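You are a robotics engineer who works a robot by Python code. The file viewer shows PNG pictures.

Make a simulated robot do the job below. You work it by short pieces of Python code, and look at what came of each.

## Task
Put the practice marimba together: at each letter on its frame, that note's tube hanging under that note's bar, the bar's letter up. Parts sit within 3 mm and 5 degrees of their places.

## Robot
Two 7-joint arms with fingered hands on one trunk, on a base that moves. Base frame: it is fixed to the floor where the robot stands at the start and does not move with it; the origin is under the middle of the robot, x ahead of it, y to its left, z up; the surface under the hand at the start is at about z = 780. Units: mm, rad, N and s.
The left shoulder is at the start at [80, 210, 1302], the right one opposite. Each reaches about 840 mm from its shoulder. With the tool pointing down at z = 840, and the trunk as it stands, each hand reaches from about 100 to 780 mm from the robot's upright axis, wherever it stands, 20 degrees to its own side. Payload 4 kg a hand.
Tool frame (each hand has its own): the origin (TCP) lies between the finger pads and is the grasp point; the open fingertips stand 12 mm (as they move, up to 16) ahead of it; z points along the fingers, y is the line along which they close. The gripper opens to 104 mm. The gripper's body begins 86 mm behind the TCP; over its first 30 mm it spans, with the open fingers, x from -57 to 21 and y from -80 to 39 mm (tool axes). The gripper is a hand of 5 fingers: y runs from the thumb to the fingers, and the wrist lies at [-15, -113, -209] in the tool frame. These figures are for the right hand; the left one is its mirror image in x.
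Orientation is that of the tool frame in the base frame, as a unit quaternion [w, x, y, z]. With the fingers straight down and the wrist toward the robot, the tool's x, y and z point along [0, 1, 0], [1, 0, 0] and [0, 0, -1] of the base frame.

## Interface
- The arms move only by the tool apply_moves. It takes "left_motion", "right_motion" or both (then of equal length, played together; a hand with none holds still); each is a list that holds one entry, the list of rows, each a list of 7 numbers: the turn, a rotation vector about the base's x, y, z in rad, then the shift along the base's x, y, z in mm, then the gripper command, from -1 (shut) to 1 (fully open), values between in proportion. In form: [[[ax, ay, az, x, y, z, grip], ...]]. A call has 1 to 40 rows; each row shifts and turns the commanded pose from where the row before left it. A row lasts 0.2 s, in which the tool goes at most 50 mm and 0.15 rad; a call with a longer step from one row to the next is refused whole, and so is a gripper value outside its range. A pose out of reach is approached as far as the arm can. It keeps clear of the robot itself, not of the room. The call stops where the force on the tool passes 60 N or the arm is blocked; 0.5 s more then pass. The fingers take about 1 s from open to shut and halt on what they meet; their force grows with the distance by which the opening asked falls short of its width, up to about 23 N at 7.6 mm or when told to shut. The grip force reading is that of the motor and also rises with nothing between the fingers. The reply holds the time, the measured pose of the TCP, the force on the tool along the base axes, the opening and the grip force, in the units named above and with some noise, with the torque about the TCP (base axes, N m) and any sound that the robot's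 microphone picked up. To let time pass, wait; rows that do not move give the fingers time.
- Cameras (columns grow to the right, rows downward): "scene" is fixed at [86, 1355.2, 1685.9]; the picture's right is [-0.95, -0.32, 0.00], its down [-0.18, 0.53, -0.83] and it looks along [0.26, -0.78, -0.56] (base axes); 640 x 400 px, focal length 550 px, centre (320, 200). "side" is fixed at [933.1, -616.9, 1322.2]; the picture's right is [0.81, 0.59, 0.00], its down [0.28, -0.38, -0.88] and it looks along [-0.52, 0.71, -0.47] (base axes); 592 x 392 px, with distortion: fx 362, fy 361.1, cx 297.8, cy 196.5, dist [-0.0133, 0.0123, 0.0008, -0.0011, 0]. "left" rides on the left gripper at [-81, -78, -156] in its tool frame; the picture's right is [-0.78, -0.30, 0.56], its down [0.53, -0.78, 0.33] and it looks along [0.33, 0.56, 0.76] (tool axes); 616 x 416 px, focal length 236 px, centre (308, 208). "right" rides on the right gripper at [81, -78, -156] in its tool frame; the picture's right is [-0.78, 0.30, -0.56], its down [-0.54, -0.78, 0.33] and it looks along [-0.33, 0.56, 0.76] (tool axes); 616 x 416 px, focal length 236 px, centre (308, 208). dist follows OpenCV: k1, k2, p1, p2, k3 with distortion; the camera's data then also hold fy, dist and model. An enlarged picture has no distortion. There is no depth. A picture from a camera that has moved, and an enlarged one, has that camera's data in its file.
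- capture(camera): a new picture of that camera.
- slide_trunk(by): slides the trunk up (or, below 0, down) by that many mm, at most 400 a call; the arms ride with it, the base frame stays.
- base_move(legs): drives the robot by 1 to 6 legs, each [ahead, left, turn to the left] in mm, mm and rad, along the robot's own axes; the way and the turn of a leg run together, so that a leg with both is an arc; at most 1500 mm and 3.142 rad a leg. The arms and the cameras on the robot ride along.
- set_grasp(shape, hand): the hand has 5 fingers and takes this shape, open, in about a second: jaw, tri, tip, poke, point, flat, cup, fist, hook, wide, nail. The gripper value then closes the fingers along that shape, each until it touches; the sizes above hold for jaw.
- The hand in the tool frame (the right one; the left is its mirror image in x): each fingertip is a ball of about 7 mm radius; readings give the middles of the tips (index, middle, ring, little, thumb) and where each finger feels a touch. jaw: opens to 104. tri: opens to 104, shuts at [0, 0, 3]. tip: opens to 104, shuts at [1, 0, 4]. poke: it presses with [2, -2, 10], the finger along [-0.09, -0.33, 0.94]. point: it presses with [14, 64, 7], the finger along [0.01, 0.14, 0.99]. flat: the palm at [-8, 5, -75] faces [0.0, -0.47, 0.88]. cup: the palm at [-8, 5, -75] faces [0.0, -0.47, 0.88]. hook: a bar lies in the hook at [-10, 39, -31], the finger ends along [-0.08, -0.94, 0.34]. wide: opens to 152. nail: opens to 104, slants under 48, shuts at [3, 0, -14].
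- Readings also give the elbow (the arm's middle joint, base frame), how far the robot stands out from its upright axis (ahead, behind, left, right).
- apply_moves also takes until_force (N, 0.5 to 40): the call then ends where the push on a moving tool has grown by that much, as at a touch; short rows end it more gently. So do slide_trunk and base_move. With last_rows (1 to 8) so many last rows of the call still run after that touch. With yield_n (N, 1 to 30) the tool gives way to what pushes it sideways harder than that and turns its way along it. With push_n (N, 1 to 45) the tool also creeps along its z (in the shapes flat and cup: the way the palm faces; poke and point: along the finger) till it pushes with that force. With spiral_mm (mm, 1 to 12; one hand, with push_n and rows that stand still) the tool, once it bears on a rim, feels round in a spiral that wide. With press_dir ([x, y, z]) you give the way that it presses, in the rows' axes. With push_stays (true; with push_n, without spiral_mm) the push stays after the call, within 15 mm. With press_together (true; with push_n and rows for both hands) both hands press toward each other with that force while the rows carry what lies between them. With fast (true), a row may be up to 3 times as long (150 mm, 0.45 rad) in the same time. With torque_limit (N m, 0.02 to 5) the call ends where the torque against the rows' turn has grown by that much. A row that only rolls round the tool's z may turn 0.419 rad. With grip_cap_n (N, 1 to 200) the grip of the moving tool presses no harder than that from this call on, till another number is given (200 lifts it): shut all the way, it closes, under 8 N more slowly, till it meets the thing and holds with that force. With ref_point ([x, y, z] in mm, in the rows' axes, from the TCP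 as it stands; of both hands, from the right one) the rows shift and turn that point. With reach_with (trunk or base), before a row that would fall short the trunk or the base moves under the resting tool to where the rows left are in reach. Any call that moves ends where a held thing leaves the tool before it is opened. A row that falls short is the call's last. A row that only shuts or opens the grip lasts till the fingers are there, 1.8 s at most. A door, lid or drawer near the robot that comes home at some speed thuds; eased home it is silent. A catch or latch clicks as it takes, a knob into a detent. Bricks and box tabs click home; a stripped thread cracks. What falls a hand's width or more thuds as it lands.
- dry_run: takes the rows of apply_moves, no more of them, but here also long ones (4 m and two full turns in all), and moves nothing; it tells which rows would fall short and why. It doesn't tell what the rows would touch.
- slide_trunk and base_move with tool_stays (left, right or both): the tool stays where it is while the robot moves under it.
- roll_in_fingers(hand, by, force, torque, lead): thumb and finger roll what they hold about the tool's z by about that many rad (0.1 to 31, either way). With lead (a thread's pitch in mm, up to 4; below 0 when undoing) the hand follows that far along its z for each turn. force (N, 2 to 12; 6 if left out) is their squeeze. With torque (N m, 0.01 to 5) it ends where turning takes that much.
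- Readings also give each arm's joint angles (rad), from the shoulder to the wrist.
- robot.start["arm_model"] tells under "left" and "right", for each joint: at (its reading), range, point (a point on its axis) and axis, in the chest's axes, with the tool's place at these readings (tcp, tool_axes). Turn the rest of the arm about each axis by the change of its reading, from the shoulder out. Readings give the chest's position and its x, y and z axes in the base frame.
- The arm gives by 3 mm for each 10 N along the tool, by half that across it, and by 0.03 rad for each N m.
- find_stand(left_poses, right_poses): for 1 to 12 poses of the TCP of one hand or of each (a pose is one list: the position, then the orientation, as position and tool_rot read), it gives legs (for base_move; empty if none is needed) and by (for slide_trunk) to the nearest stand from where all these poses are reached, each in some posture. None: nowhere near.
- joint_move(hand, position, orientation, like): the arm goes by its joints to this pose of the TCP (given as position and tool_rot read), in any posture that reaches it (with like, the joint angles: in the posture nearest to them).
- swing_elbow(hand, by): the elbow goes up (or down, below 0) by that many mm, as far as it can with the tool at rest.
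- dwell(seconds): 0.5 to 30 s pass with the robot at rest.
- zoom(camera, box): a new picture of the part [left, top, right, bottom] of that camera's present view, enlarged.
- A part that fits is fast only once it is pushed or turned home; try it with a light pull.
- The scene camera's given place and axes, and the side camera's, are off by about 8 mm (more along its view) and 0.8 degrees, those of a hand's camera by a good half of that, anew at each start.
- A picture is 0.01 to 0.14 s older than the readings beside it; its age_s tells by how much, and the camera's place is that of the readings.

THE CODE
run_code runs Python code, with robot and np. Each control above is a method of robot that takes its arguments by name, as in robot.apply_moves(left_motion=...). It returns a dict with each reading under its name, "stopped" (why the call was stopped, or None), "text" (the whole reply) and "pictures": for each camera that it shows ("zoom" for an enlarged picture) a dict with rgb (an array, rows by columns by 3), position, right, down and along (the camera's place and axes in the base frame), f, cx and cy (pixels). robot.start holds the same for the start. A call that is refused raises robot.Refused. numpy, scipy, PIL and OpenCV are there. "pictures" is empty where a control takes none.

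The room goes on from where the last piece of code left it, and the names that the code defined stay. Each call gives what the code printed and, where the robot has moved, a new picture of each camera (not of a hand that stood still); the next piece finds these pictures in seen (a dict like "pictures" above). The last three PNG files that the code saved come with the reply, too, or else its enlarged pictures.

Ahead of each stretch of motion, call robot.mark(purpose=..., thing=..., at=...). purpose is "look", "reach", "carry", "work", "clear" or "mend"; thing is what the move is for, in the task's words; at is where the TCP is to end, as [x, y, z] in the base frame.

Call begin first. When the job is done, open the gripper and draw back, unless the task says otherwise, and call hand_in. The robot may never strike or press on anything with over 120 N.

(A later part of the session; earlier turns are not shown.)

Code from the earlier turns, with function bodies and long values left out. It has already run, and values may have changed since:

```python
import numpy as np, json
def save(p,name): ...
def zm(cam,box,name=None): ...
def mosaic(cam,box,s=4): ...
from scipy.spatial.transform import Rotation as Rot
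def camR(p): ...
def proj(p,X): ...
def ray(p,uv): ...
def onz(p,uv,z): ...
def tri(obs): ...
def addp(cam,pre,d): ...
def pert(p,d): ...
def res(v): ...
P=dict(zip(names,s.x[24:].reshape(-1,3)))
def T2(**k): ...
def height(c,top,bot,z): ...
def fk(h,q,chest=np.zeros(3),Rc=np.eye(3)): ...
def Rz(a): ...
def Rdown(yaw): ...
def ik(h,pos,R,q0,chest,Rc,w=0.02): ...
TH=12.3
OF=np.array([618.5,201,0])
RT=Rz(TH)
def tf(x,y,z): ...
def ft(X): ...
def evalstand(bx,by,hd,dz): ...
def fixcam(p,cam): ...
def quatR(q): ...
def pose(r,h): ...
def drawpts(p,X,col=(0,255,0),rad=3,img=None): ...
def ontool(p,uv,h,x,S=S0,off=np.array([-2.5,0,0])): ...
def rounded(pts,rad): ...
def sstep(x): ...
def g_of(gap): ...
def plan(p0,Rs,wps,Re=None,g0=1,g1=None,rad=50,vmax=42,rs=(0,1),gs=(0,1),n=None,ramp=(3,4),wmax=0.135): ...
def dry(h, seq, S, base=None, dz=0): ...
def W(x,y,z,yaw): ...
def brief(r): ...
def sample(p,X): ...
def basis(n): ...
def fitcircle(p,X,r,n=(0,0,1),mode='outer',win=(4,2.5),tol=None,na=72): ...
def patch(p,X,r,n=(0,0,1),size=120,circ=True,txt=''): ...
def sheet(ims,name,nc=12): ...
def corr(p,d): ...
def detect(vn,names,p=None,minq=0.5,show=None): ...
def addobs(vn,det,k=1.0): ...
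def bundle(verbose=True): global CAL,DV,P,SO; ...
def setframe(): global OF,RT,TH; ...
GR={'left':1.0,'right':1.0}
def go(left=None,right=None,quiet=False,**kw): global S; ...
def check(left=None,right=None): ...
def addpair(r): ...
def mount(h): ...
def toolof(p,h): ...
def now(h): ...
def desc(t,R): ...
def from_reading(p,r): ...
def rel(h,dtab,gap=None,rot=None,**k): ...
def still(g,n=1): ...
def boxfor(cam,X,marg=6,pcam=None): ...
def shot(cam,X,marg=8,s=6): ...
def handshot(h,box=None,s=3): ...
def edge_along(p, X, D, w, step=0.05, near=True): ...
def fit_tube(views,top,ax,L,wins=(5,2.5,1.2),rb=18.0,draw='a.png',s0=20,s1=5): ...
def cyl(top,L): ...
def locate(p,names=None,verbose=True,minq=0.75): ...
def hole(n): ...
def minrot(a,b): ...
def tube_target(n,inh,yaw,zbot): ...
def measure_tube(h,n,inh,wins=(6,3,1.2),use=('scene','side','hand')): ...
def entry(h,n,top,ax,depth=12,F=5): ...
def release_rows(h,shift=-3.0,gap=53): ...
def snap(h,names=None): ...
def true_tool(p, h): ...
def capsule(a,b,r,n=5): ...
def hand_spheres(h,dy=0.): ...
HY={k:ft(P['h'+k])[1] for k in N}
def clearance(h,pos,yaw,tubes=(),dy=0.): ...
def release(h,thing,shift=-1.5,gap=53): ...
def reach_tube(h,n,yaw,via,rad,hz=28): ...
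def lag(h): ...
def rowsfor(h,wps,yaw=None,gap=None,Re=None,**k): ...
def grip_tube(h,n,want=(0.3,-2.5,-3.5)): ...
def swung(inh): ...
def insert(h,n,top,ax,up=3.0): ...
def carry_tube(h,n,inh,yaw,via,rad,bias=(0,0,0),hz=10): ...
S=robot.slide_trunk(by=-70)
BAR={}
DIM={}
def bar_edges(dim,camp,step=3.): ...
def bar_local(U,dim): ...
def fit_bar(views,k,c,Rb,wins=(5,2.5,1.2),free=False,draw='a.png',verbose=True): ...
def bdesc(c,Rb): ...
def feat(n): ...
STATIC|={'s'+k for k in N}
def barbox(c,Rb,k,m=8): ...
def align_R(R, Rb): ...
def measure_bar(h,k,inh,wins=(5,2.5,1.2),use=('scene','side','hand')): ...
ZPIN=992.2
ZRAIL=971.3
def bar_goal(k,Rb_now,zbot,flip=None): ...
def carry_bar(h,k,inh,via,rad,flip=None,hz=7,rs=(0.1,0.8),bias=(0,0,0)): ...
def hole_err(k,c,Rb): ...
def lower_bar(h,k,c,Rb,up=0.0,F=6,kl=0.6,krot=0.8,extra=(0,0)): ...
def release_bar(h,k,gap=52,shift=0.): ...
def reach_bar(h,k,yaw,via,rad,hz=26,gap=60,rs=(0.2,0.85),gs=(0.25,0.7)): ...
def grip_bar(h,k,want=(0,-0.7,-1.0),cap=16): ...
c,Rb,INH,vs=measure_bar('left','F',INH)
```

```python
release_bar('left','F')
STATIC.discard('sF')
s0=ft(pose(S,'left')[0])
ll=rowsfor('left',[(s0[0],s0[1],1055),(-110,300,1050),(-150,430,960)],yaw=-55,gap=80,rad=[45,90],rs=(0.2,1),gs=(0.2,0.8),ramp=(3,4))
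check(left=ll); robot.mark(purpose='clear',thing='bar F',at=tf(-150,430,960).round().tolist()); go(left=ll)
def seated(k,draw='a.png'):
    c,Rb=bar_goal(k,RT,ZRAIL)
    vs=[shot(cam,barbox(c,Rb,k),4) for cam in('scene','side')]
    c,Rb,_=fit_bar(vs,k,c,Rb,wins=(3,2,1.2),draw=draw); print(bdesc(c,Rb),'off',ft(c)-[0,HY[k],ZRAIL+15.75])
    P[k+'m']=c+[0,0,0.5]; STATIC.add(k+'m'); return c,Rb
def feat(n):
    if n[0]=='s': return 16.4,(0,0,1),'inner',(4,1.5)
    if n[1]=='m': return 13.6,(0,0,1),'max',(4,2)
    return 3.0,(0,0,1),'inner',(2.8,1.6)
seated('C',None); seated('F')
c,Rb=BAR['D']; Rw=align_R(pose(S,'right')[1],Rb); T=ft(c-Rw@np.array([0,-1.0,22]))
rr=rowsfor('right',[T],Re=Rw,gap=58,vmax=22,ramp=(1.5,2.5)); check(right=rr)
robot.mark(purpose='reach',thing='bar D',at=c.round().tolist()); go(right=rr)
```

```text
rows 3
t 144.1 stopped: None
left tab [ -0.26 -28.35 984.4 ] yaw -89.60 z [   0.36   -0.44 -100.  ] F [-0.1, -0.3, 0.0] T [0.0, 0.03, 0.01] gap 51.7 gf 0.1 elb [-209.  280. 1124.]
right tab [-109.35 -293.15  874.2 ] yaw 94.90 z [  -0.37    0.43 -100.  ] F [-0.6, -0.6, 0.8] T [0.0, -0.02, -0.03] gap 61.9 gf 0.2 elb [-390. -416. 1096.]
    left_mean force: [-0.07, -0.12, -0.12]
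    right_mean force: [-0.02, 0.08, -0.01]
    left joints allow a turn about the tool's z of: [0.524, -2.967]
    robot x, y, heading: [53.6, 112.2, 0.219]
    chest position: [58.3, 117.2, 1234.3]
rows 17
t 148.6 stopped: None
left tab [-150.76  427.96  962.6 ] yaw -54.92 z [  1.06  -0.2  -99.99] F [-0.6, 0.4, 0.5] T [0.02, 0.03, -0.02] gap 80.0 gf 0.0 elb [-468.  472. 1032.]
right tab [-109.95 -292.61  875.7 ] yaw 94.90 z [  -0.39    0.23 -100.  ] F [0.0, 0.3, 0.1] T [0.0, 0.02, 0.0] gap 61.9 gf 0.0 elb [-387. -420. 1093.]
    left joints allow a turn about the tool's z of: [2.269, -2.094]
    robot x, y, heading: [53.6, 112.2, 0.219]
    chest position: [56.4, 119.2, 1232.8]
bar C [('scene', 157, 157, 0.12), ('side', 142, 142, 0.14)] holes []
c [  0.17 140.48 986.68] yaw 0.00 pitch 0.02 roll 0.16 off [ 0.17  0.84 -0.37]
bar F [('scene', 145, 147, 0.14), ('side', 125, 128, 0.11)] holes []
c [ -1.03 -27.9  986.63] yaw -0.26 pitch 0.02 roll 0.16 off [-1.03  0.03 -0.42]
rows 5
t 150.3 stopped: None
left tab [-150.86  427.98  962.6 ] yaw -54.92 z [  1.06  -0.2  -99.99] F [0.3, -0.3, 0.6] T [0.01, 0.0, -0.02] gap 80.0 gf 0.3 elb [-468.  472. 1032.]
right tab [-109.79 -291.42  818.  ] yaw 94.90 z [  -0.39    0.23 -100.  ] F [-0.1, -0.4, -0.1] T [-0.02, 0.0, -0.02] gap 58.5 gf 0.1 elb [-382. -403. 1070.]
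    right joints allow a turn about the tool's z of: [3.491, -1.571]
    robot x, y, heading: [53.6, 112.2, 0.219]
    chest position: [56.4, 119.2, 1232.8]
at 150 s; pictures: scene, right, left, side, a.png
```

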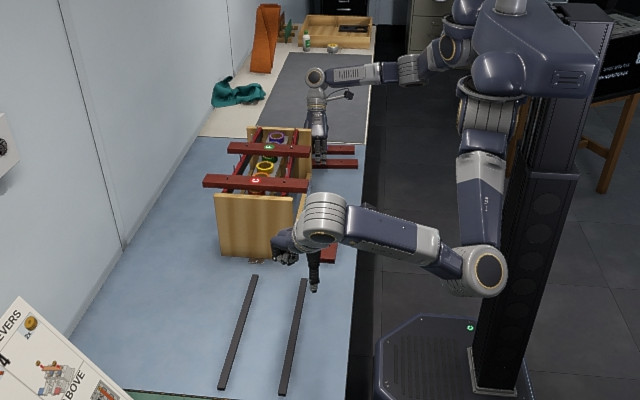

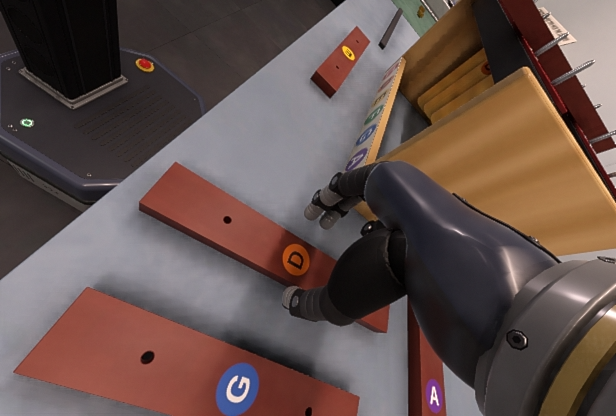

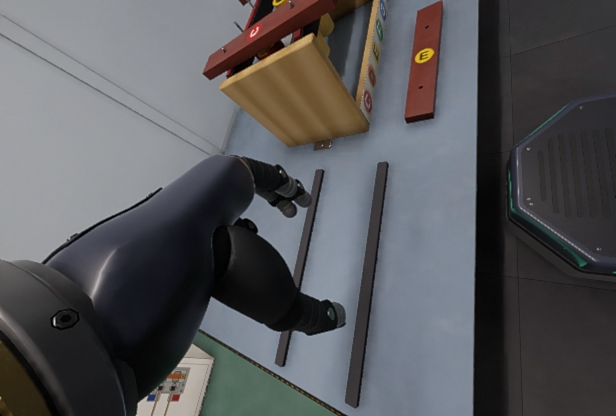

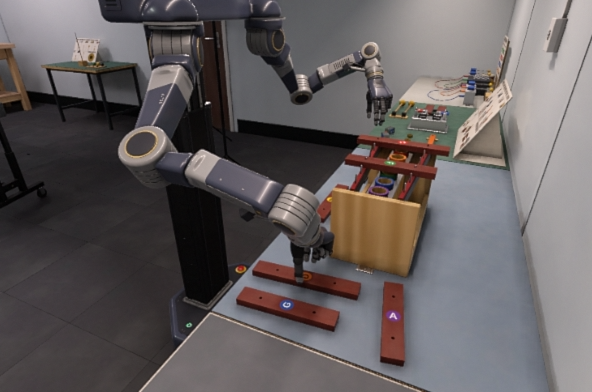

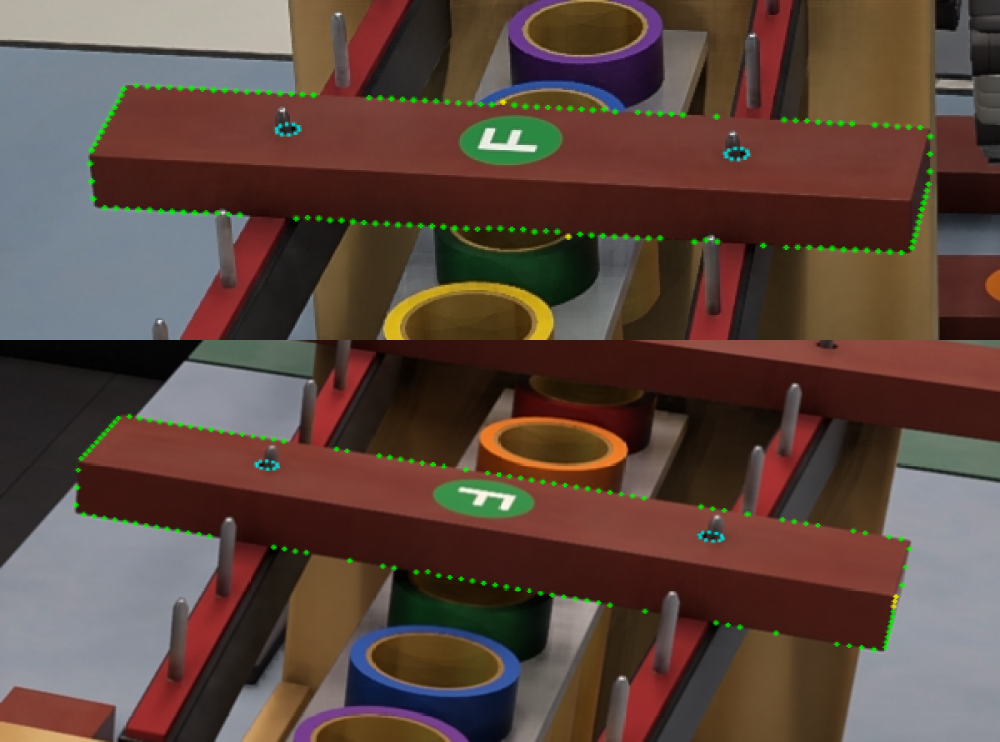

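```python
def Ry(a): return Rot.from_euler('y',a,degrees=True).as_matrix()
def Wt(x,y,z,yaw,tau): return (tf(x,y,z),Rdown(TH+yaw)@Ry(tau))
for tau in [0,5,8,12]:
    print(tau,dry('right',[Wt(-110,-292,795,95,tau),Wt(-115,-292,1045,80,tau),Wt(-80,-130,1050,0,tau),Wt(0,84,1050,-90,tau),Wt(0,84,988,-90,tau)],S).split('\n')[0])
    chest=np.array(S['chest position']);Rc=np.array(S['chest axes']).T
    q=np.array(S['right_joint angles'])
    for X,Rr in [Wt(-110,-292,795,95,tau),Wt(-115,-292,1045,80,tau),Wt(-80,-130,1050,0,tau),Wt(0,84,1050,-90,tau),Wt(0,84,988,-90,tau)]:
        q,e=ik('right',X,Rr,q,chest,Rc); print('   ',q,round(e,1))
```

```text
0 every row is in reach
    [ 1.03  0.99 -1.43  0.91  1.66 -1.48 -1.86] 0.0
    [ 1.22  1.41 -1.29  1.36  1.96 -1.6  -1.21] 0.0
    [ 0.86  1.39 -1.34  1.96  0.93 -1.51  1.  ] 0.0
    [-0.64  1.61 -1.35  0.03  0.81 -1.99  2.11] 2.6
    [-0.64  1.51 -1.3   0.03  0.78 -1.9   2.17] 2.9
5 every row is in reach
    [ 0.95  1.02 -1.43  0.81  1.69 -1.53 -1.84] 0.0
    [ 1.17  1.44 -1.31  1.28  2.01 -1.65 -1.2 ] 0.0
    [ 0.92  1.33 -1.31  1.97  0.95 -1.46  0.97] 0.0
    [-0.74  1.48  0.43  0.29 -1.06 -2.01  2.02] 0.0
    [-0.76  1.4   0.69  0.28 -1.28 -1.89  2.08] 0.0
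8 every row is in reach
    [ 0.89  1.04 -1.43  0.74  1.7  -1.57 -1.83] 0.0
    [ 1.14  1.45 -1.33  1.23  2.03 -1.69 -1.19] 0.0
    [ 0.94  1.3  -1.29  1.97  0.97 -1.44  0.95] 0.0
    [-0.77  1.42  0.4   0.41 -1.07 -2.01  2.  ] 0.0
    [-0.82  1.35  0.74  0.39 -1.36 -1.86  2.05] 0.0
12 every row is in reach
    [ 0.82  1.06 -1.42  0.63  1.72 -1.61 -1.83] 0.0
    [ 1.09  1.46 -1.35  1.15  2.06 -1.73 -1.18] 0.0
    [ 0.98  1.25 -1.27  1.97  0.99 -1.41  0.92] 0.0
    [-0.79  1.35  0.33  0.53 -1.04 -2.01  2.  ] 0.0
    [-0.88  1.3   0.74  0.52 -1.38 -1.83  2.04] 0.0
at 150 s; pictures: scene, side
```

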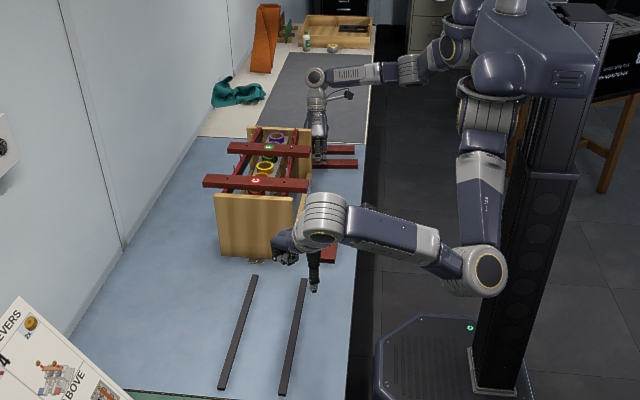

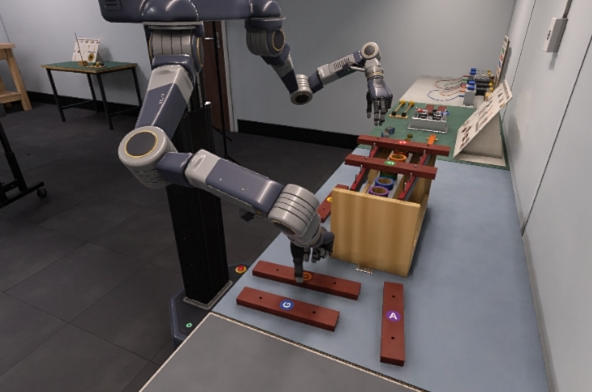

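```python
def grip_bar(h,k,want=(0,-0.7,-1.0),cap=16,tau=0):
    hv=snap(h); t,R=true_tool(hv,h); c,Rb=BAR[k]
    Rw=align_R(R,Rb)@Ry(tau); rot=Rot.from_matrix(Rw@R.T).as_rotvec()
    print('bar in tool',R.T@(c-t),'turn',np.degrees(RT.T@rot))
    d=RT.T@(c-Rw@np.array(want)-t)+0.6*lag(h); print('d',d,'lag',lag(h))
    rows=rel(h,d,rot=RT.T@rot,vmax=8,ramp=(1,2),rs=(0,0.8)); check(**{h:rows})
    robot.mark(purpose='reach',thing='bar '+k,at=(t+RT@d).round().tolist())
    go(**{h:np.vstack([rows,still(-1)])},grip_cap_n=cap,until_force=5,last_rows=1)
    print(S[h+'_fingertips'])
    for n in list(STATIC):
        if n[0]==k: STATIC.discard(n)
    t,R=pose(S,h); return (R.T@(c-t),R.T@Rb)
INH=grip_bar('right','D',want=(0,-0.7,-1.3),tau=8)
c,Rb,INH,vs=measure_bar('right','D',INH)
```

```text
locate right shift [-1.17  1.23  1.02] rot [-0.02 -0.    0.07] {'Dm': 0.3, 'E1': 0.1, 'E0': 0.2, 'Gm': 0.2, 'Dn': 0.1, 'Gn': 0.2, 'Em': 0.2}
bar in tool [-0.94 -2.18 22.15] turn [-0.63  7.77  0.05]
d [  1.04  -1.69 -23.3 ] lag [ 0.4  -0.55  0.23]
rows 6
t 153.4 stopped: None
left tab [-150.74  428.06  962.6 ] yaw -54.92 z [  1.06  -0.2  -99.99] F [-1.0, -0.3, 0.4] T [0.02, 0.01, 0.0] gap 80.0 gf 0.1 elb [-468.  472. 1032.]
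right tab [-107.91 -291.73  795.1 ] yaw 94.82 z [-13.27  -1.11 -99.11] F [-0.7, -0.4, 1.2] T [-0.03, 0.0, -0.02] gap 33.5 gf 16.1 elb [-351. -388. 1077.]
    right_touch: [[9.0, 18.9, 3.2], [-8.0, 19.4, 4.0], -, -, [-0.4, -21.0, 2.9]]
    right joints allow a turn about the tool's z of: [3.491, -1.222]
    robot x, y, heading: [53.6, 112.2, 0.219]
    chest position: [56.2, 118.0, 1234.3]
[[8.6, 22.9, 4.2], [-7.7, 23.5, 3.8], [-25.3, -7.7, -59.7], [-35.1, -7.5, -65.6], [-0.2, -26.2, 3.3]]
locate right shift [-2.35 -0.25  0.42] rot [0.09 0.14 0.06] {'E1': 0.1, 'E0': 0.1, 'Gn': 0.1, 'Em': 0.3}
bar D [('scene', 90, 91, 0.08), ('side', 161, 161, 0.08), ('right', 117, 120, 0.08)] holes [('scene', -1, 0.08), ('side', -1, 0.06), ('side', 1, 0.11), ('right', -1, 0.04)]
c [-110.14 -293.57  796.95] yaw 5.10 pitch 0.02 roll 0.01 in tool [ 2.6  -1.65 -1.52] [ 0.01 -7.67 -0.28]
at 153 s; pictures: scene, right, side, a.png
```

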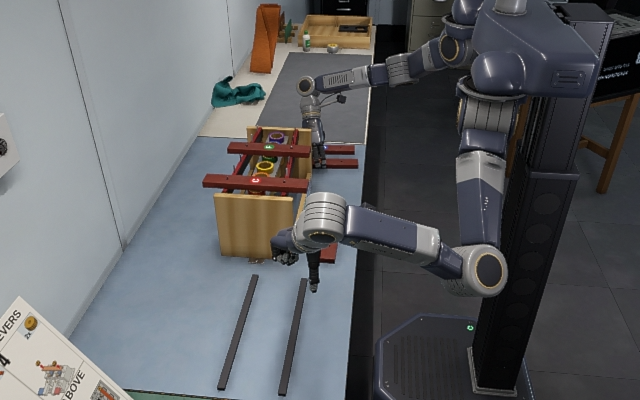

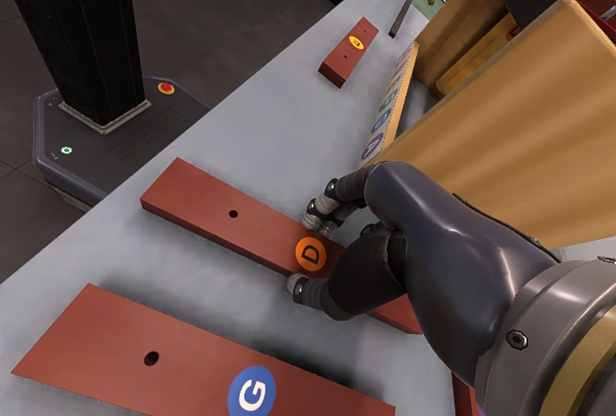

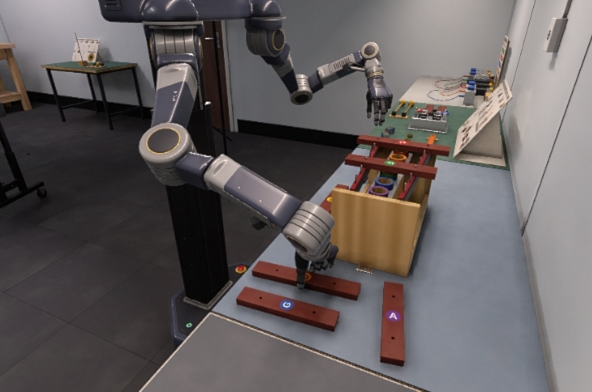

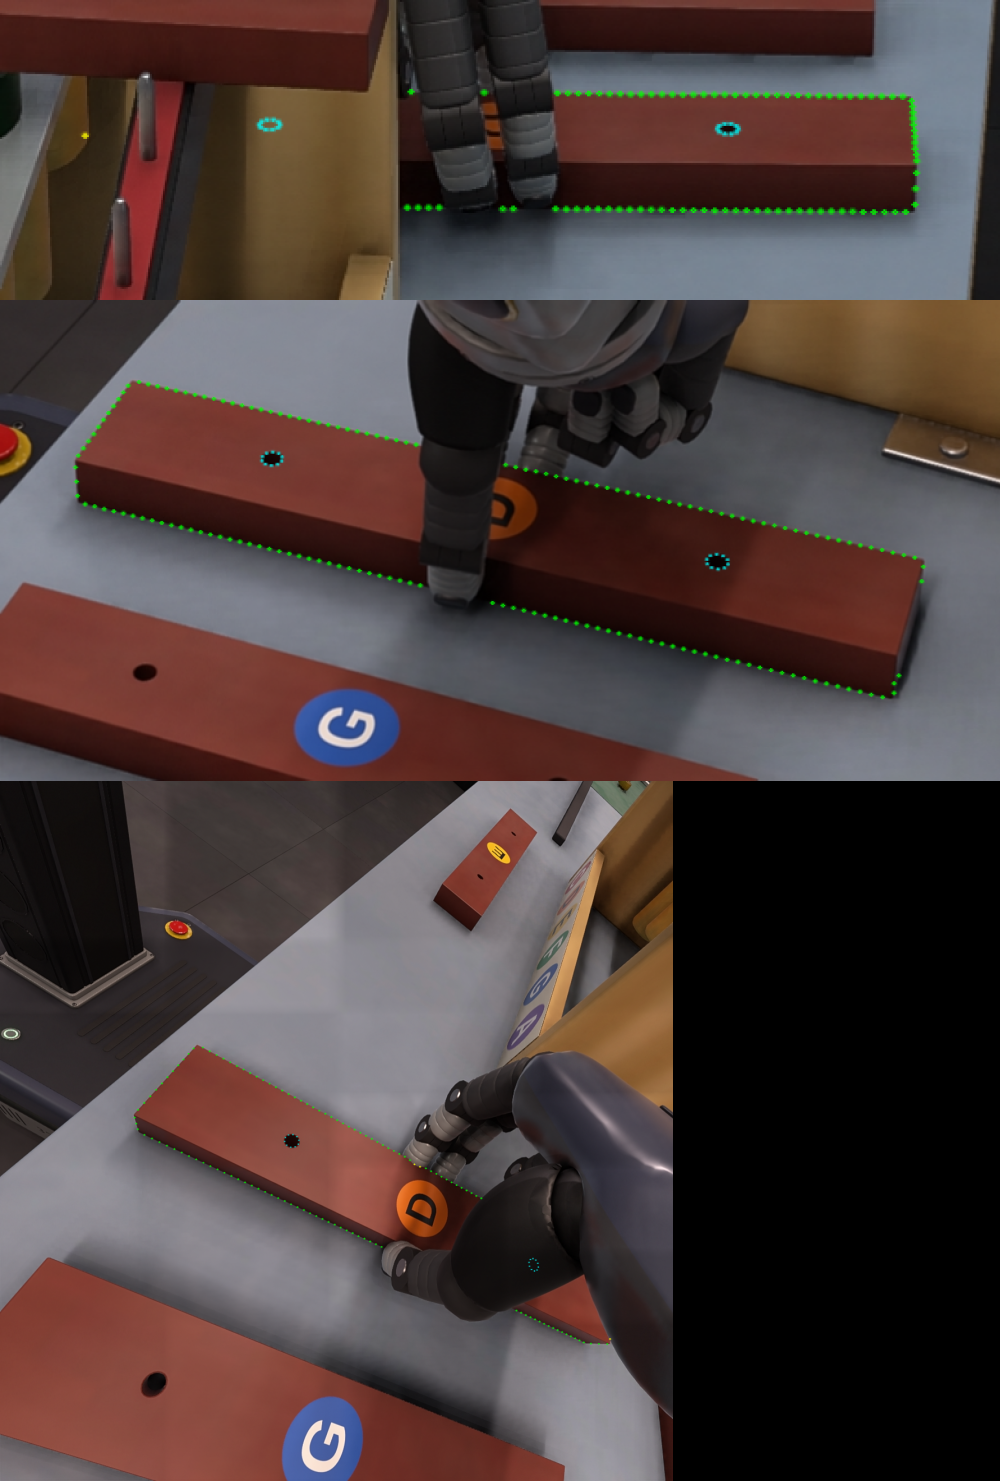

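```python
def plan_turn(h,wps,rad,Re,dyaw,n,irot,ramp=(3,8),gap=None,gs=(0,1)):
    p0,Rs=pose(S,h); p0=p0-RT@lag(h)
    C=rounded([p0]+[tf(*w) for w in wps],rad); s=np.r_[0,np.cumsum(np.linalg.norm(np.diff(C,axis=0),axis=1))]
    i=np.arange(n)+0.5; v=np.minimum(1,np.minimum(i/ramp[0],(n-i)/ramp[1])); u=np.r_[0,np.cumsum(v)]/v.sum()
    X=np.array([np.interp(u*s[-1],s,C[:,j]) for j in range(3)]).T
    w=np.clip(np.minimum((i-irot[0])/2.,(irot[1]-i)/2.5),0,1); a=np.r_[0,np.cumsum(w)]/w.sum()
    rest=Rot.from_matrix(Rz(-dyaw)@Re@Rs.T).as_rotvec()
    Rr=[Rz(dyaw*x)@Rot.from_rotvec(rest*x).as_matrix()@Rs for x in a]
    rv=np.array([Rot.from_matrix(Rr[j+1]@Rr[j].T).as_rotvec() for j in range(n)])
    g1=GR[h] if gap is None else g_of(gap); g=GR[h]+(g1-GR[h])*np.clip((u-gs[0])/(gs[1]-gs[0]),0,1)
    assert np.linalg.norm(rv,axis=1).max()<0.148 and np.linalg.norm(np.diff(X,axis=0),axis=1).max()<48,(np.linalg.norm(rv,axis=1).max(),np.linalg.norm(np.diff(X,axis=0),axis=1).max())
    return np.c_[rv,np.diff(X,axis=0),g[1:]],X,Rr
OBST=[]
def frame_clear(X,Rr,inh,k):
    # least distance of the held bar from the frame's envelope (boards, rails, pins, laid bars), first and last rows left out
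    L=DIM[k][0]; pts=np.array([[x,y,z] for x in np.linspace(-L/2,L/2,25) for y in(-20,20) for z in(0,-16)]); out=[]
    boxes=[((-98,-188,780),(98,188,969)),((-77,-171,780),(77,171,992.3))]+[((-DIM[j][0]/2,HY[j]-21,970),(DIM[j][0]/2,HY[j]+21,987)) for j in OBST]
    for x,R in zip(X,Rr):
        Q=((inh[0]+pts@inh[1].T)@R.T+x-OF)@RT
        out.append(min(np.linalg.norm(np.maximum(0,np.maximum(np.array(lo)-Q,Q-np.array(hi))),axis=1).min() for lo,hi in boxes))
    return np.array(out).round()
def carry_turn(h,k,inh,via,rad,flip,dyaw,n,irot,hz=7,ramp=(3,8),run=True,bias=(0,0,0)):
    t,R=pose(S,h); cg,Rg=bar_goal(k,R@inh[1],ZPIN+hz,flip); Re=Rg@inh[1].T; e=ft(cg-Re@inh[0])+bias; s0=ft(t)
    rows,X,Rr=plan_turn(h,([(s0[0],s0[1],via[0])] if via[0] else [])+list(via[1:-1])+[(e[0],e[1],via[-1]),e],rad,Re,dyaw,n,irot,ramp)
    cl=frame_clear(X,Rr,inh,k); print('target',desc(tf(*e),Re),'clear',cl); check(**{h:rows})
    assert cl[:-4].min()>14
    if run: robot.mark(purpose='carry',thing='bar '+k,at=(tf(e[0],e[1],990)).round().tolist()); go(**{h:rows})
OBST=['C','F']
carry_turn('right','D',INH,[1042,1040],[55,25],flip=-1,dyaw=-185,n=32,irot=(1.5,29))
c,Rb,INH,vs=measure_bar('right','D',INH); hole_err('D',c,Rb); print('lag',lag('right')); print(S['right_joint angles'])
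```

```text
target tab [  -2.39   82.15 1013.1 ] yaw -90.28 z [ 13.35  -0.05 -99.11] clear [76. 76. 76. 83. 87. 86. 83. 79. 73. 65. 58. 55. 54. 41. 35. 35. 35. 35. 35. 35. 34. 34. 34. 34. 34. 34. 34. 33. 28. 20. 13.  8.  7.]
rows 32
t 160.8 stopped: None
left tab [-151.67  429.9   961.6 ] yaw -54.92 z [  1.06  -0.2  -99.99] F [-0.3, 0.1, -0.1] T [-0.01, -0.03, 0.02] gap 80.0 gf 0.1 elb [-469.  471. 1033.]
right tab [  -2.49   80.7  1013.3 ] yaw -89.80 z [ 14.02  -0.3  -99.01] F [0.2, 0.2, -1.7] T [0.01, 0.0, -0.01] gap 33.6 gf 16.3 elb [-210.  -58. 1236.]
    right_touch: [[8.9, 19.0, 4.3], [-7.7, 18.9, 3.8], -, -, [1.2, -20.6, 3.3]]
    right joints allow a turn about the tool's z of: [0.175, -4.189]
    robot x, y, heading: [53.6, 112.2, 0.219]
    chest position: [56.5, 119.6, 1234.7]
locate right shift [-0.71 -1.16 -0.13] rot [-0.05  0.05 -0.04] {'sA': 0.1, 'Cm': 0.1, 'sG': 0.1, 'Fm': 0.1}
bar D [('scene', 97, 98, 0.13), ('side', 88, 89, 0.11), ('right', 106, 108, 0.07)] holes [('scene', -1, 0.09), ('scene', 1, 0.12), ('side', -1, 0.18), ('right', -1, 0.03)]
c [  -4.     81.21 1013.67] yaw -179.73 pitch 0.08 roll -0.04 in tool [-1.45 -0.51 -0.58] [ 0.25 -8.13 -0.06]
hole minus pin tip: near [-4.02 -2.88  5.8 ] far [-4.03 -2.25  5.63]
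lag [-0.4  -1.29 -0.04]
[-0.443, 1.564, -1.655, 0.492, 1.133, -1.962, 2.459]
at 161 s; pictures: scene, right, side, a.png
```

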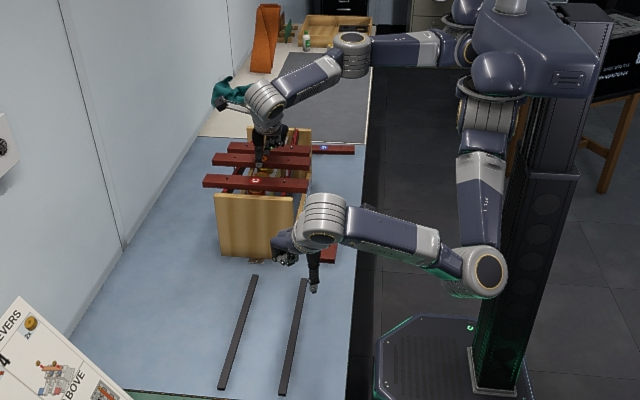

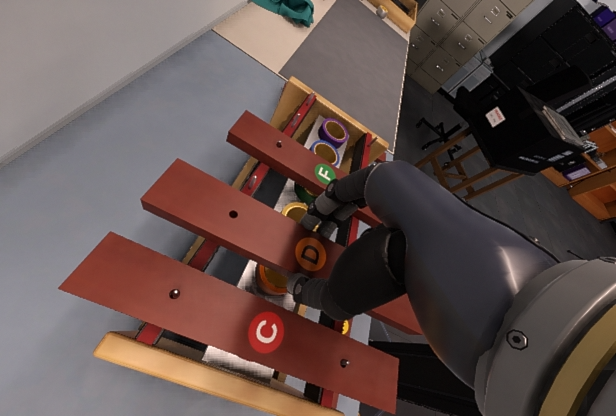

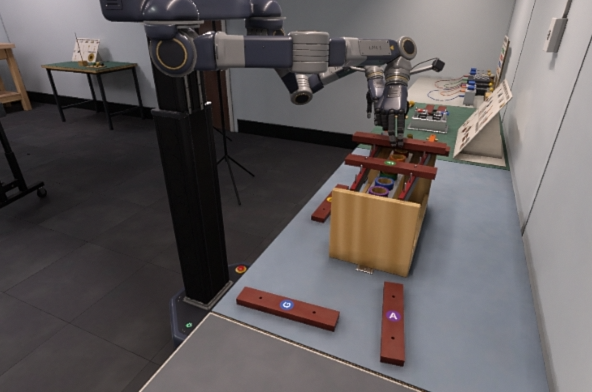

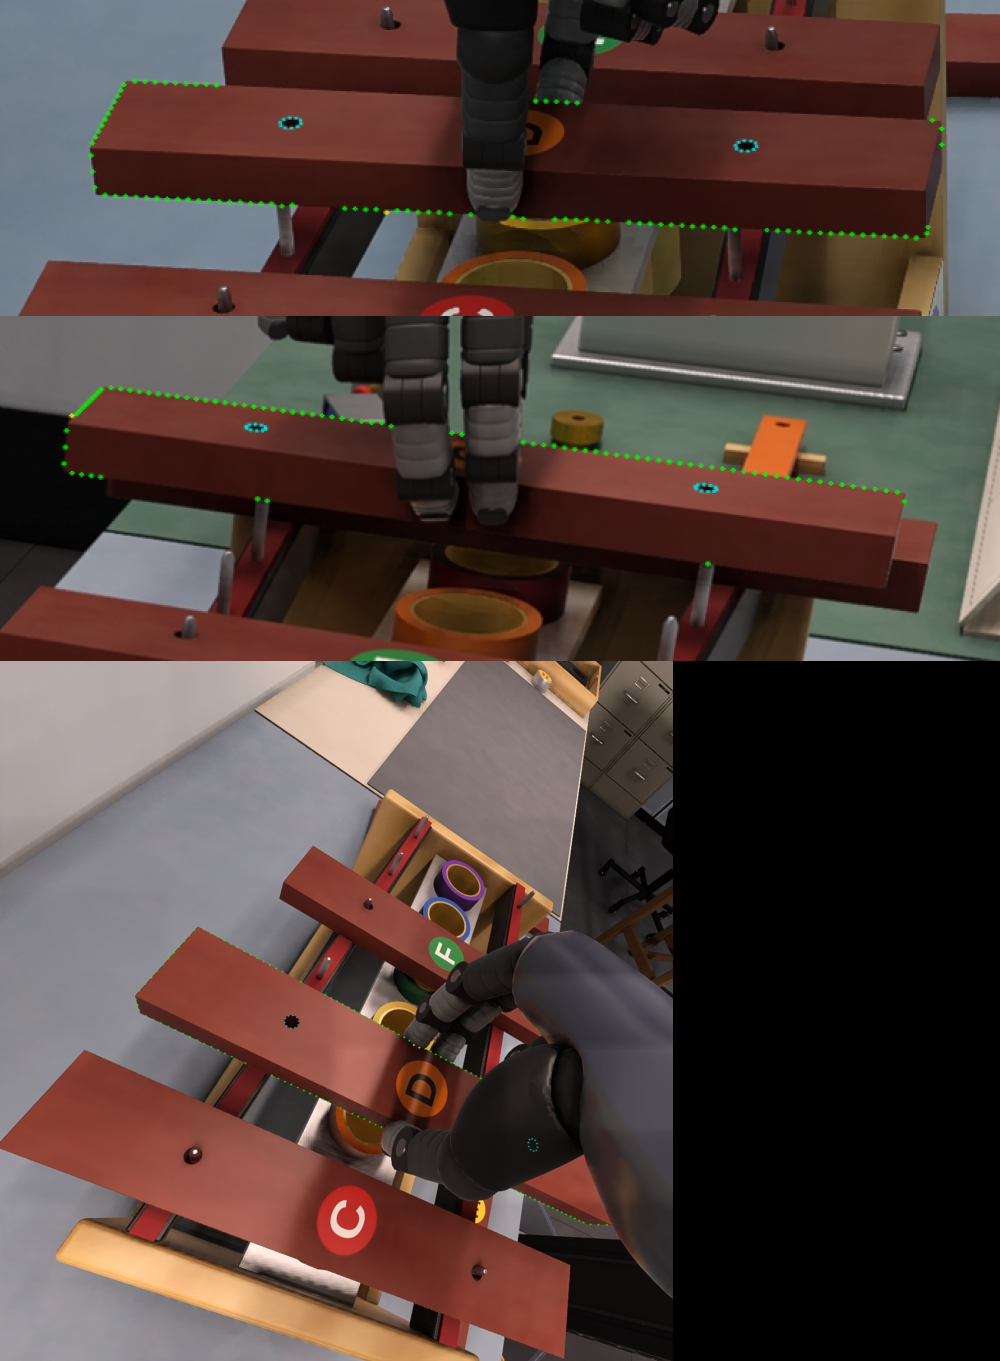

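```python
def lower_bar(h,k,c,Rb,up=0.0,F=6,kl=0.6,krot=0.8,extra=(0,0)):
    E=hole_err(k,c,Rb); cg,Rg=bar_goal(k,Rb,ZPIN); rot=Rot.from_matrix(Rg@Rb.T).as_rotvec()*krot
    d=-E.mean(0); dz=-d[2]; lg=lag(h)*kl; d=d[:2]+lg[:2]+extra
    tot=dz+(ZPIN-ZRAIL+0.35)-up
    zs=[0,dz*0.15,dz*0.4,dz*0.8,dz+2.5]+list(np.linspace(dz+2.5,tot,int(np.ceil((tot-dz-2.5)/4.5))+1)[1:])
    fr=[0,0.65,1]+[1]*(len(zs)-3)
    pts=np.array([[d[0]*f,d[1]*f,-z] for f,z in zip(fr,zs)])
    rows=np.c_[np.diff(fr)[:,None]*rot,np.diff(pts,axis=0)@RT.T,np.full(len(pts)-1,GR[h])]
    check(**{h:rows}); p0=pose(S,h)[0]; go(**{h:rows},until_force=F); print('cmd',pts[-1],'got',RT.T@(pose(S,h)[0]-p0),'rot',np.degrees(RT.T@rot))
lower_bar('right','D',c,Rb,up=10.5,extra=(0.2,-0.3))
c,Rb,INH,vs=measure_bar('right','D',INH); hole_err('D',c,Rb)
```

```text
hole minus pin tip: near [-4.02 -2.88  5.8 ] far [-4.03 -2.25  5.63]
rows 6
t 162.4 stopped: None
left tab [-151.65  430.    961.6 ] yaw -54.92 z [  1.06  -0.2  -99.99] F [0.3, 1.0, -0.1] T [0.0, 0.0, 0.02] gap 80.0 gf 0.0 elb [-469.  471. 1033.]
right tab [  1.33  84.05 995.2 ] yaw -90.28 z [ 13.79  -0.53 -99.04] F [0.4, -0.1, -2.5] T [0.02, 0.0, 0.01] gap 33.6 gf 16.2 elb [-217.  -47. 1226.]
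    right_touch: [[9.4, 19.6, 4.1], [-7.4, 19.1, 3.0], -, -, [0.7, -21.4, 3.3]]
    right joints allow a turn about the tool's z of: [0.175, -2.443]
    robot x, y, heading: [53.6, 112.2, 0.219]
    chest position: [56.5, 119.7, 1234.7]
cmd [  3.98   1.49 -16.47] got [  3.81   3.36 -18.1 ] rot [-0.03 -0.06 -0.22]
locate right shift [-0.99 -2.17  1.51] rot [-0.13  0.09 -0.07] {'sA': 0.3, 'Cm': 0.1, 'Fm': 0.4}
bar D [('scene', 149, 150, 0.17), ('side', 51, 52, 0.27), ('right', 103, 104, 0.15)] holes [('scene', -1, 0.25), ('scene', 1, 0.11), ('side', -1, 0.33), ('right', -1, 0.15)]
c [ -0.58  83.36 997.85] yaw 179.85 pitch 0.17 roll -0.16 in tool [-1.52  0.72 -2.89] [ 0.44 -8.1  -0.09]
hole minus pin tip: near [-0.63 -0.2  -9.9 ] far [ -0.63  -0.56 -10.3 ]
at 162 s; pictures: scene, right, side, a.png
```

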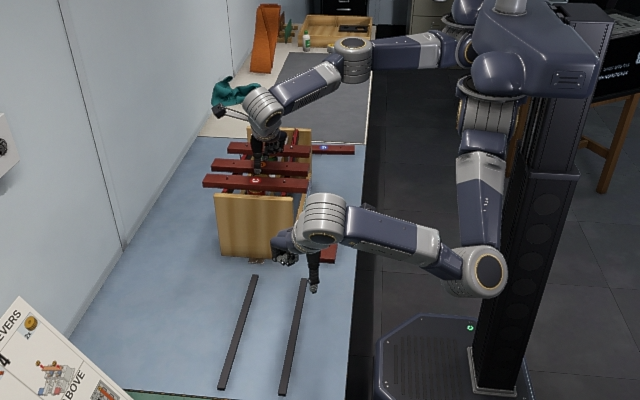

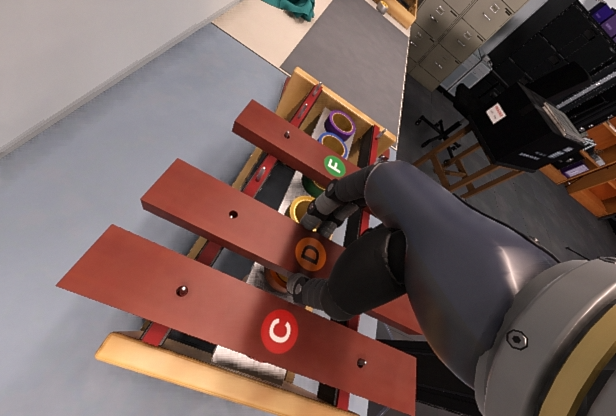

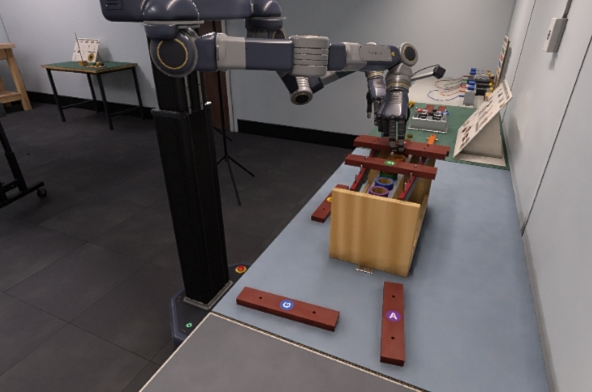

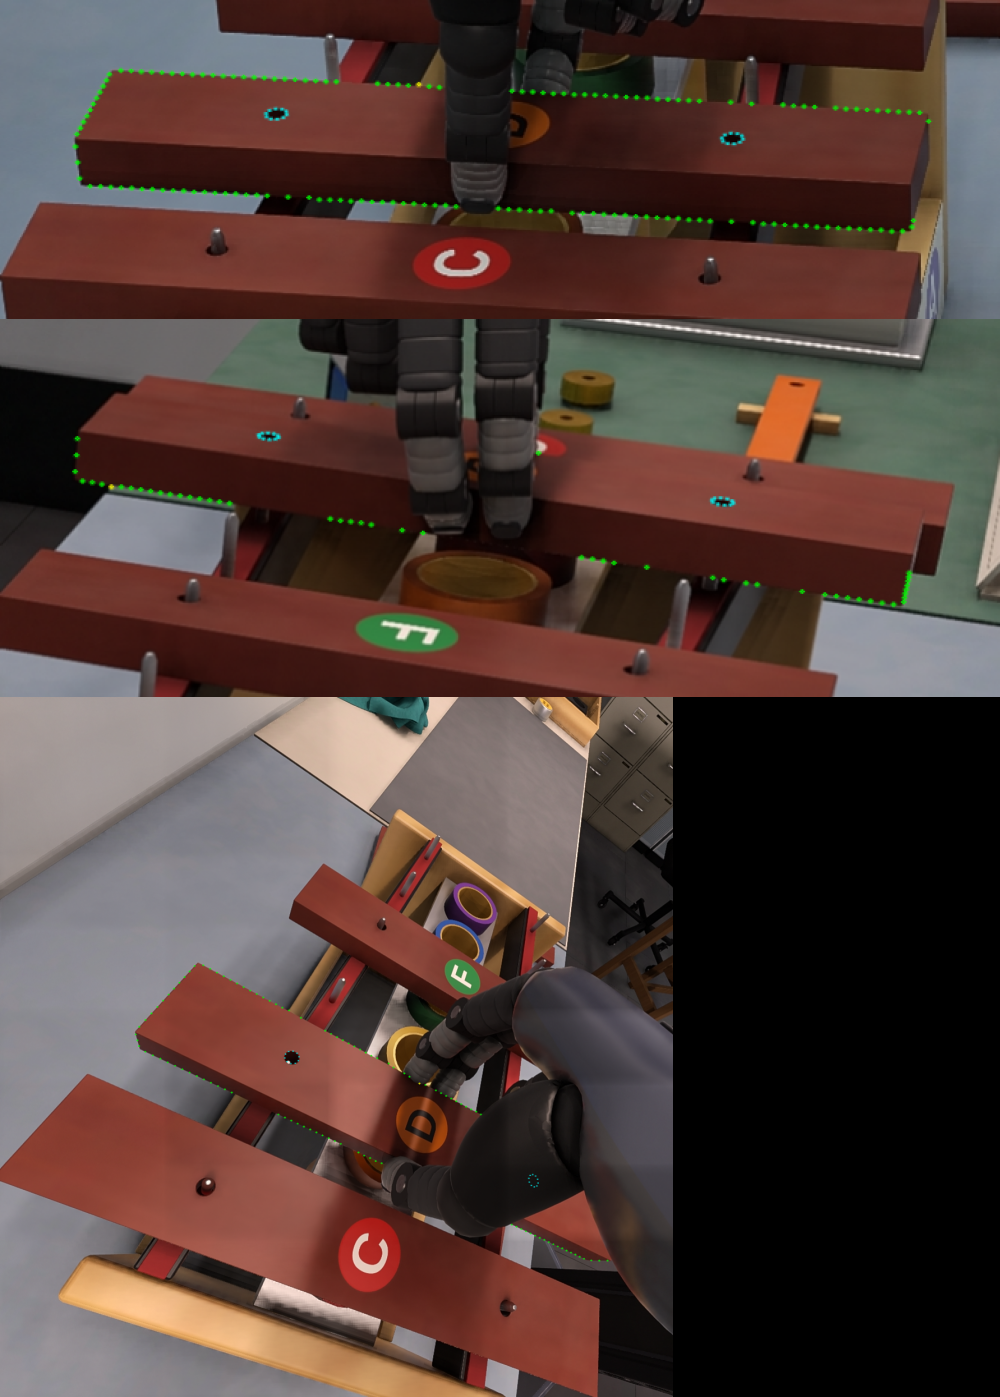

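```python
release_bar('right','D',gap=48,shift=0.5)
STATIC.discard('sD')
c,Rb=seated('D')
```

```text
rows 3
t 164.2 stopped: None
left tab [-151.74  430.02  961.6 ] yaw -54.92 z [  1.06  -0.2  -99.99] F [0.4, 0.8, -0.5] T [0.04, 0.01, 0.01] gap 80.0 gf 0.0 elb [-469.  471. 1033.]
right tab [  1.54  81.76 997.8 ] yaw -90.27 z [ 13.81  -0.33 -99.04] F [0.7, 0.7, 0.1] T [-0.03, -0.02, -0.02] gap 47.1 gf 0.1 elb [-214.  -52. 1224.]
    right joints allow a turn about the tool's z of: [0.175, -4.014]
    robot x, y, heading: [53.6, 112.2, 0.219]
    chest position: [56.3, 119.7, 1234.7]
bar D [('scene', 76, 78, 0.1), ('side', 64, 66, 0.15)] holes []
c [  0.22  82.71 986.83] yaw -0.19 pitch 0.01 roll 0.78 off [ 0.22 -1.08 -0.22]
at 164 s; pictures: scene, right, side, a.png
```

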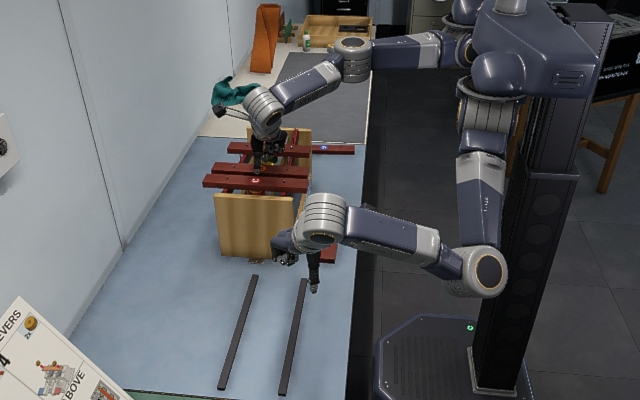

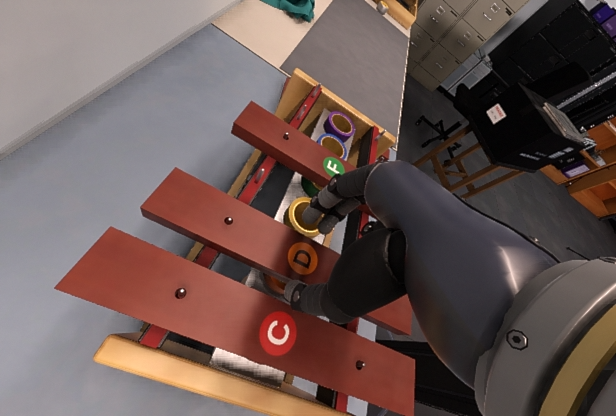

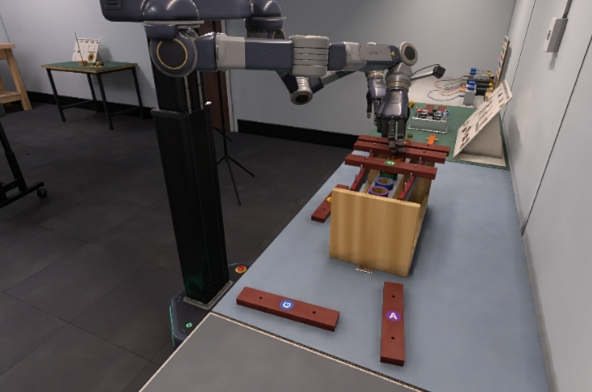

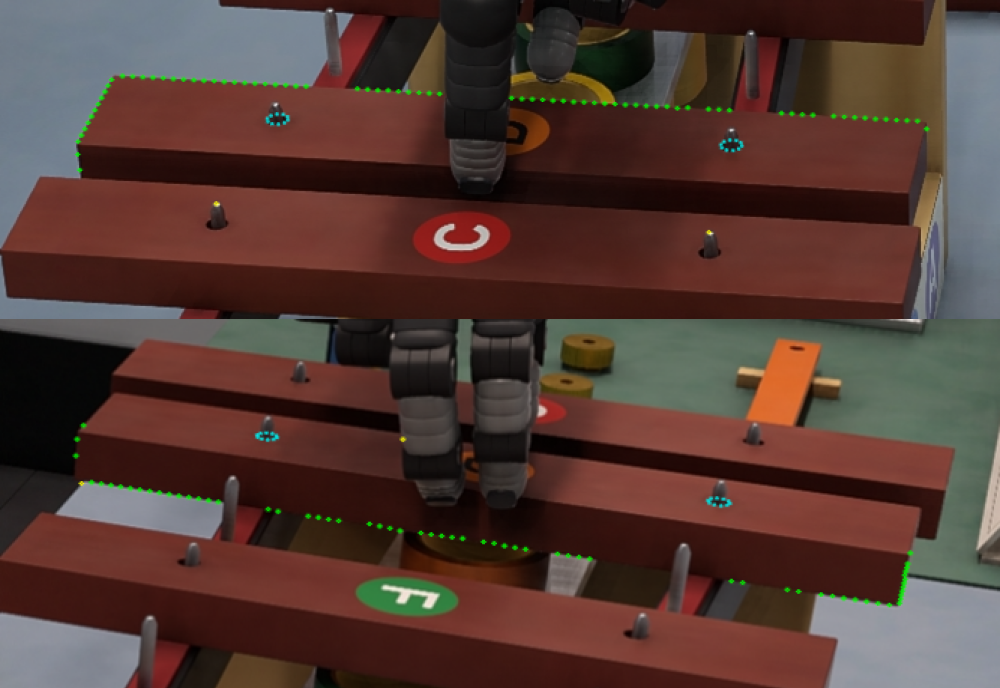

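```python
OBST=['C','D','F']
def hand_clear(h,X,Rr,dy=4):
    C,Ra=hand_spheres(h,dy); C=np.vstack([C,[[81 if h=='right' else -81,-78,-156],[-15 if h=='right' else 15,-113,-209],[-15 if h=='right' else 15,-60,-130],[-15 if h=='right' else 15,0,-95]]]); Ra=np.r_[Ra,30,60,45,42]
    boxes=[((-98,-188,780),(98,188,969)),((-77,-171,780),(77,171,992.3))]+[((-DIM[j][0]/2,HY[j]-21,970),(DIM[j][0]/2,HY[j]+21,987)) for j in OBST]; out=[]
    for x,R in zip(X,Rr):
        Q=(C@R.T+x-OF)@RT
        out.append(min((np.linalg.norm(np.maximum(0,np.maximum(np.array(lo)-Q,Q-np.array(hi))),axis=1)-Ra).min() for lo,hi in boxes))
    return np.array(out).round()
BIAS=np.array([1.3,0.5,-0.6])   # reading minus true position, right hand
def reach_turn(h,k,yaw,via,rad,dyaw,n,irot,hz=22,gap=58,ramp=(3,5),tau=0):
    c,Rb=BAR[k]; Rw=align_R(Rdown(TH+yaw),Rb)@Ry(tau); T=ft(c-Rw@np.array([0,-1.0,0])+[0,0,hz])+BIAS; s0=ft(pose(S,h)[0])
    rows,X,Rr=plan_turn(h,[(s0[0],s0[1],via[0])]+list(via[1:-1])+[(T[0],T[1],via[-1]),T],rad,Rw,dyaw,n,irot,ramp,gap=gap,gs=(0.25,0.7))
    cl=hand_clear(h,X,Rr); print('hand clear',cl); assert cl[3:].min()>8
    check(**{h:rows}); robot.mark(purpose='reach',thing='bar '+k,at=c.round().tolist()); go(**{h:rows})
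reach_turn('right','E',0,[1045,(-212,70,1045),(-205,70,930),860],[30,60,40,25],dyaw=90,n=21,irot=(2,16.5))
```

```text
hand clear [-7. -4. 10. 31. 40. 40. 40. 43. 49. 49. 50. 48. 40. 30. 20. 22. 22. 15. 12. 12. 12. 12.]
rows 21
t 169.2 stopped: None
left tab [-151.76  429.92  961.6 ] yaw -54.92 z [  1.06  -0.2  -99.99] F [-0.4, 0.8, 0.1] T [0.0, 0.0, 0.01] gap 80.0 gf 0.0 elb [-464.  471. 1034.]
right tab [-177.24   70.76  818.7 ] yaw -0.69 z [  -0.31   -0.25 -100.  ] F [0.5, -0.1, -0.1] T [0.04, -0.01, -0.05] gap 57.4 gf 0.1 elb [-192. -160. 1208.]
    right joints allow a turn about the tool's z of: [1.571, -6.283]
    robot x, y, heading: [53.6, 112.2, 0.219]
    chest position: [55.8, 119.7, 1233.4]
at 169 s; pictures: scene, right, side
```

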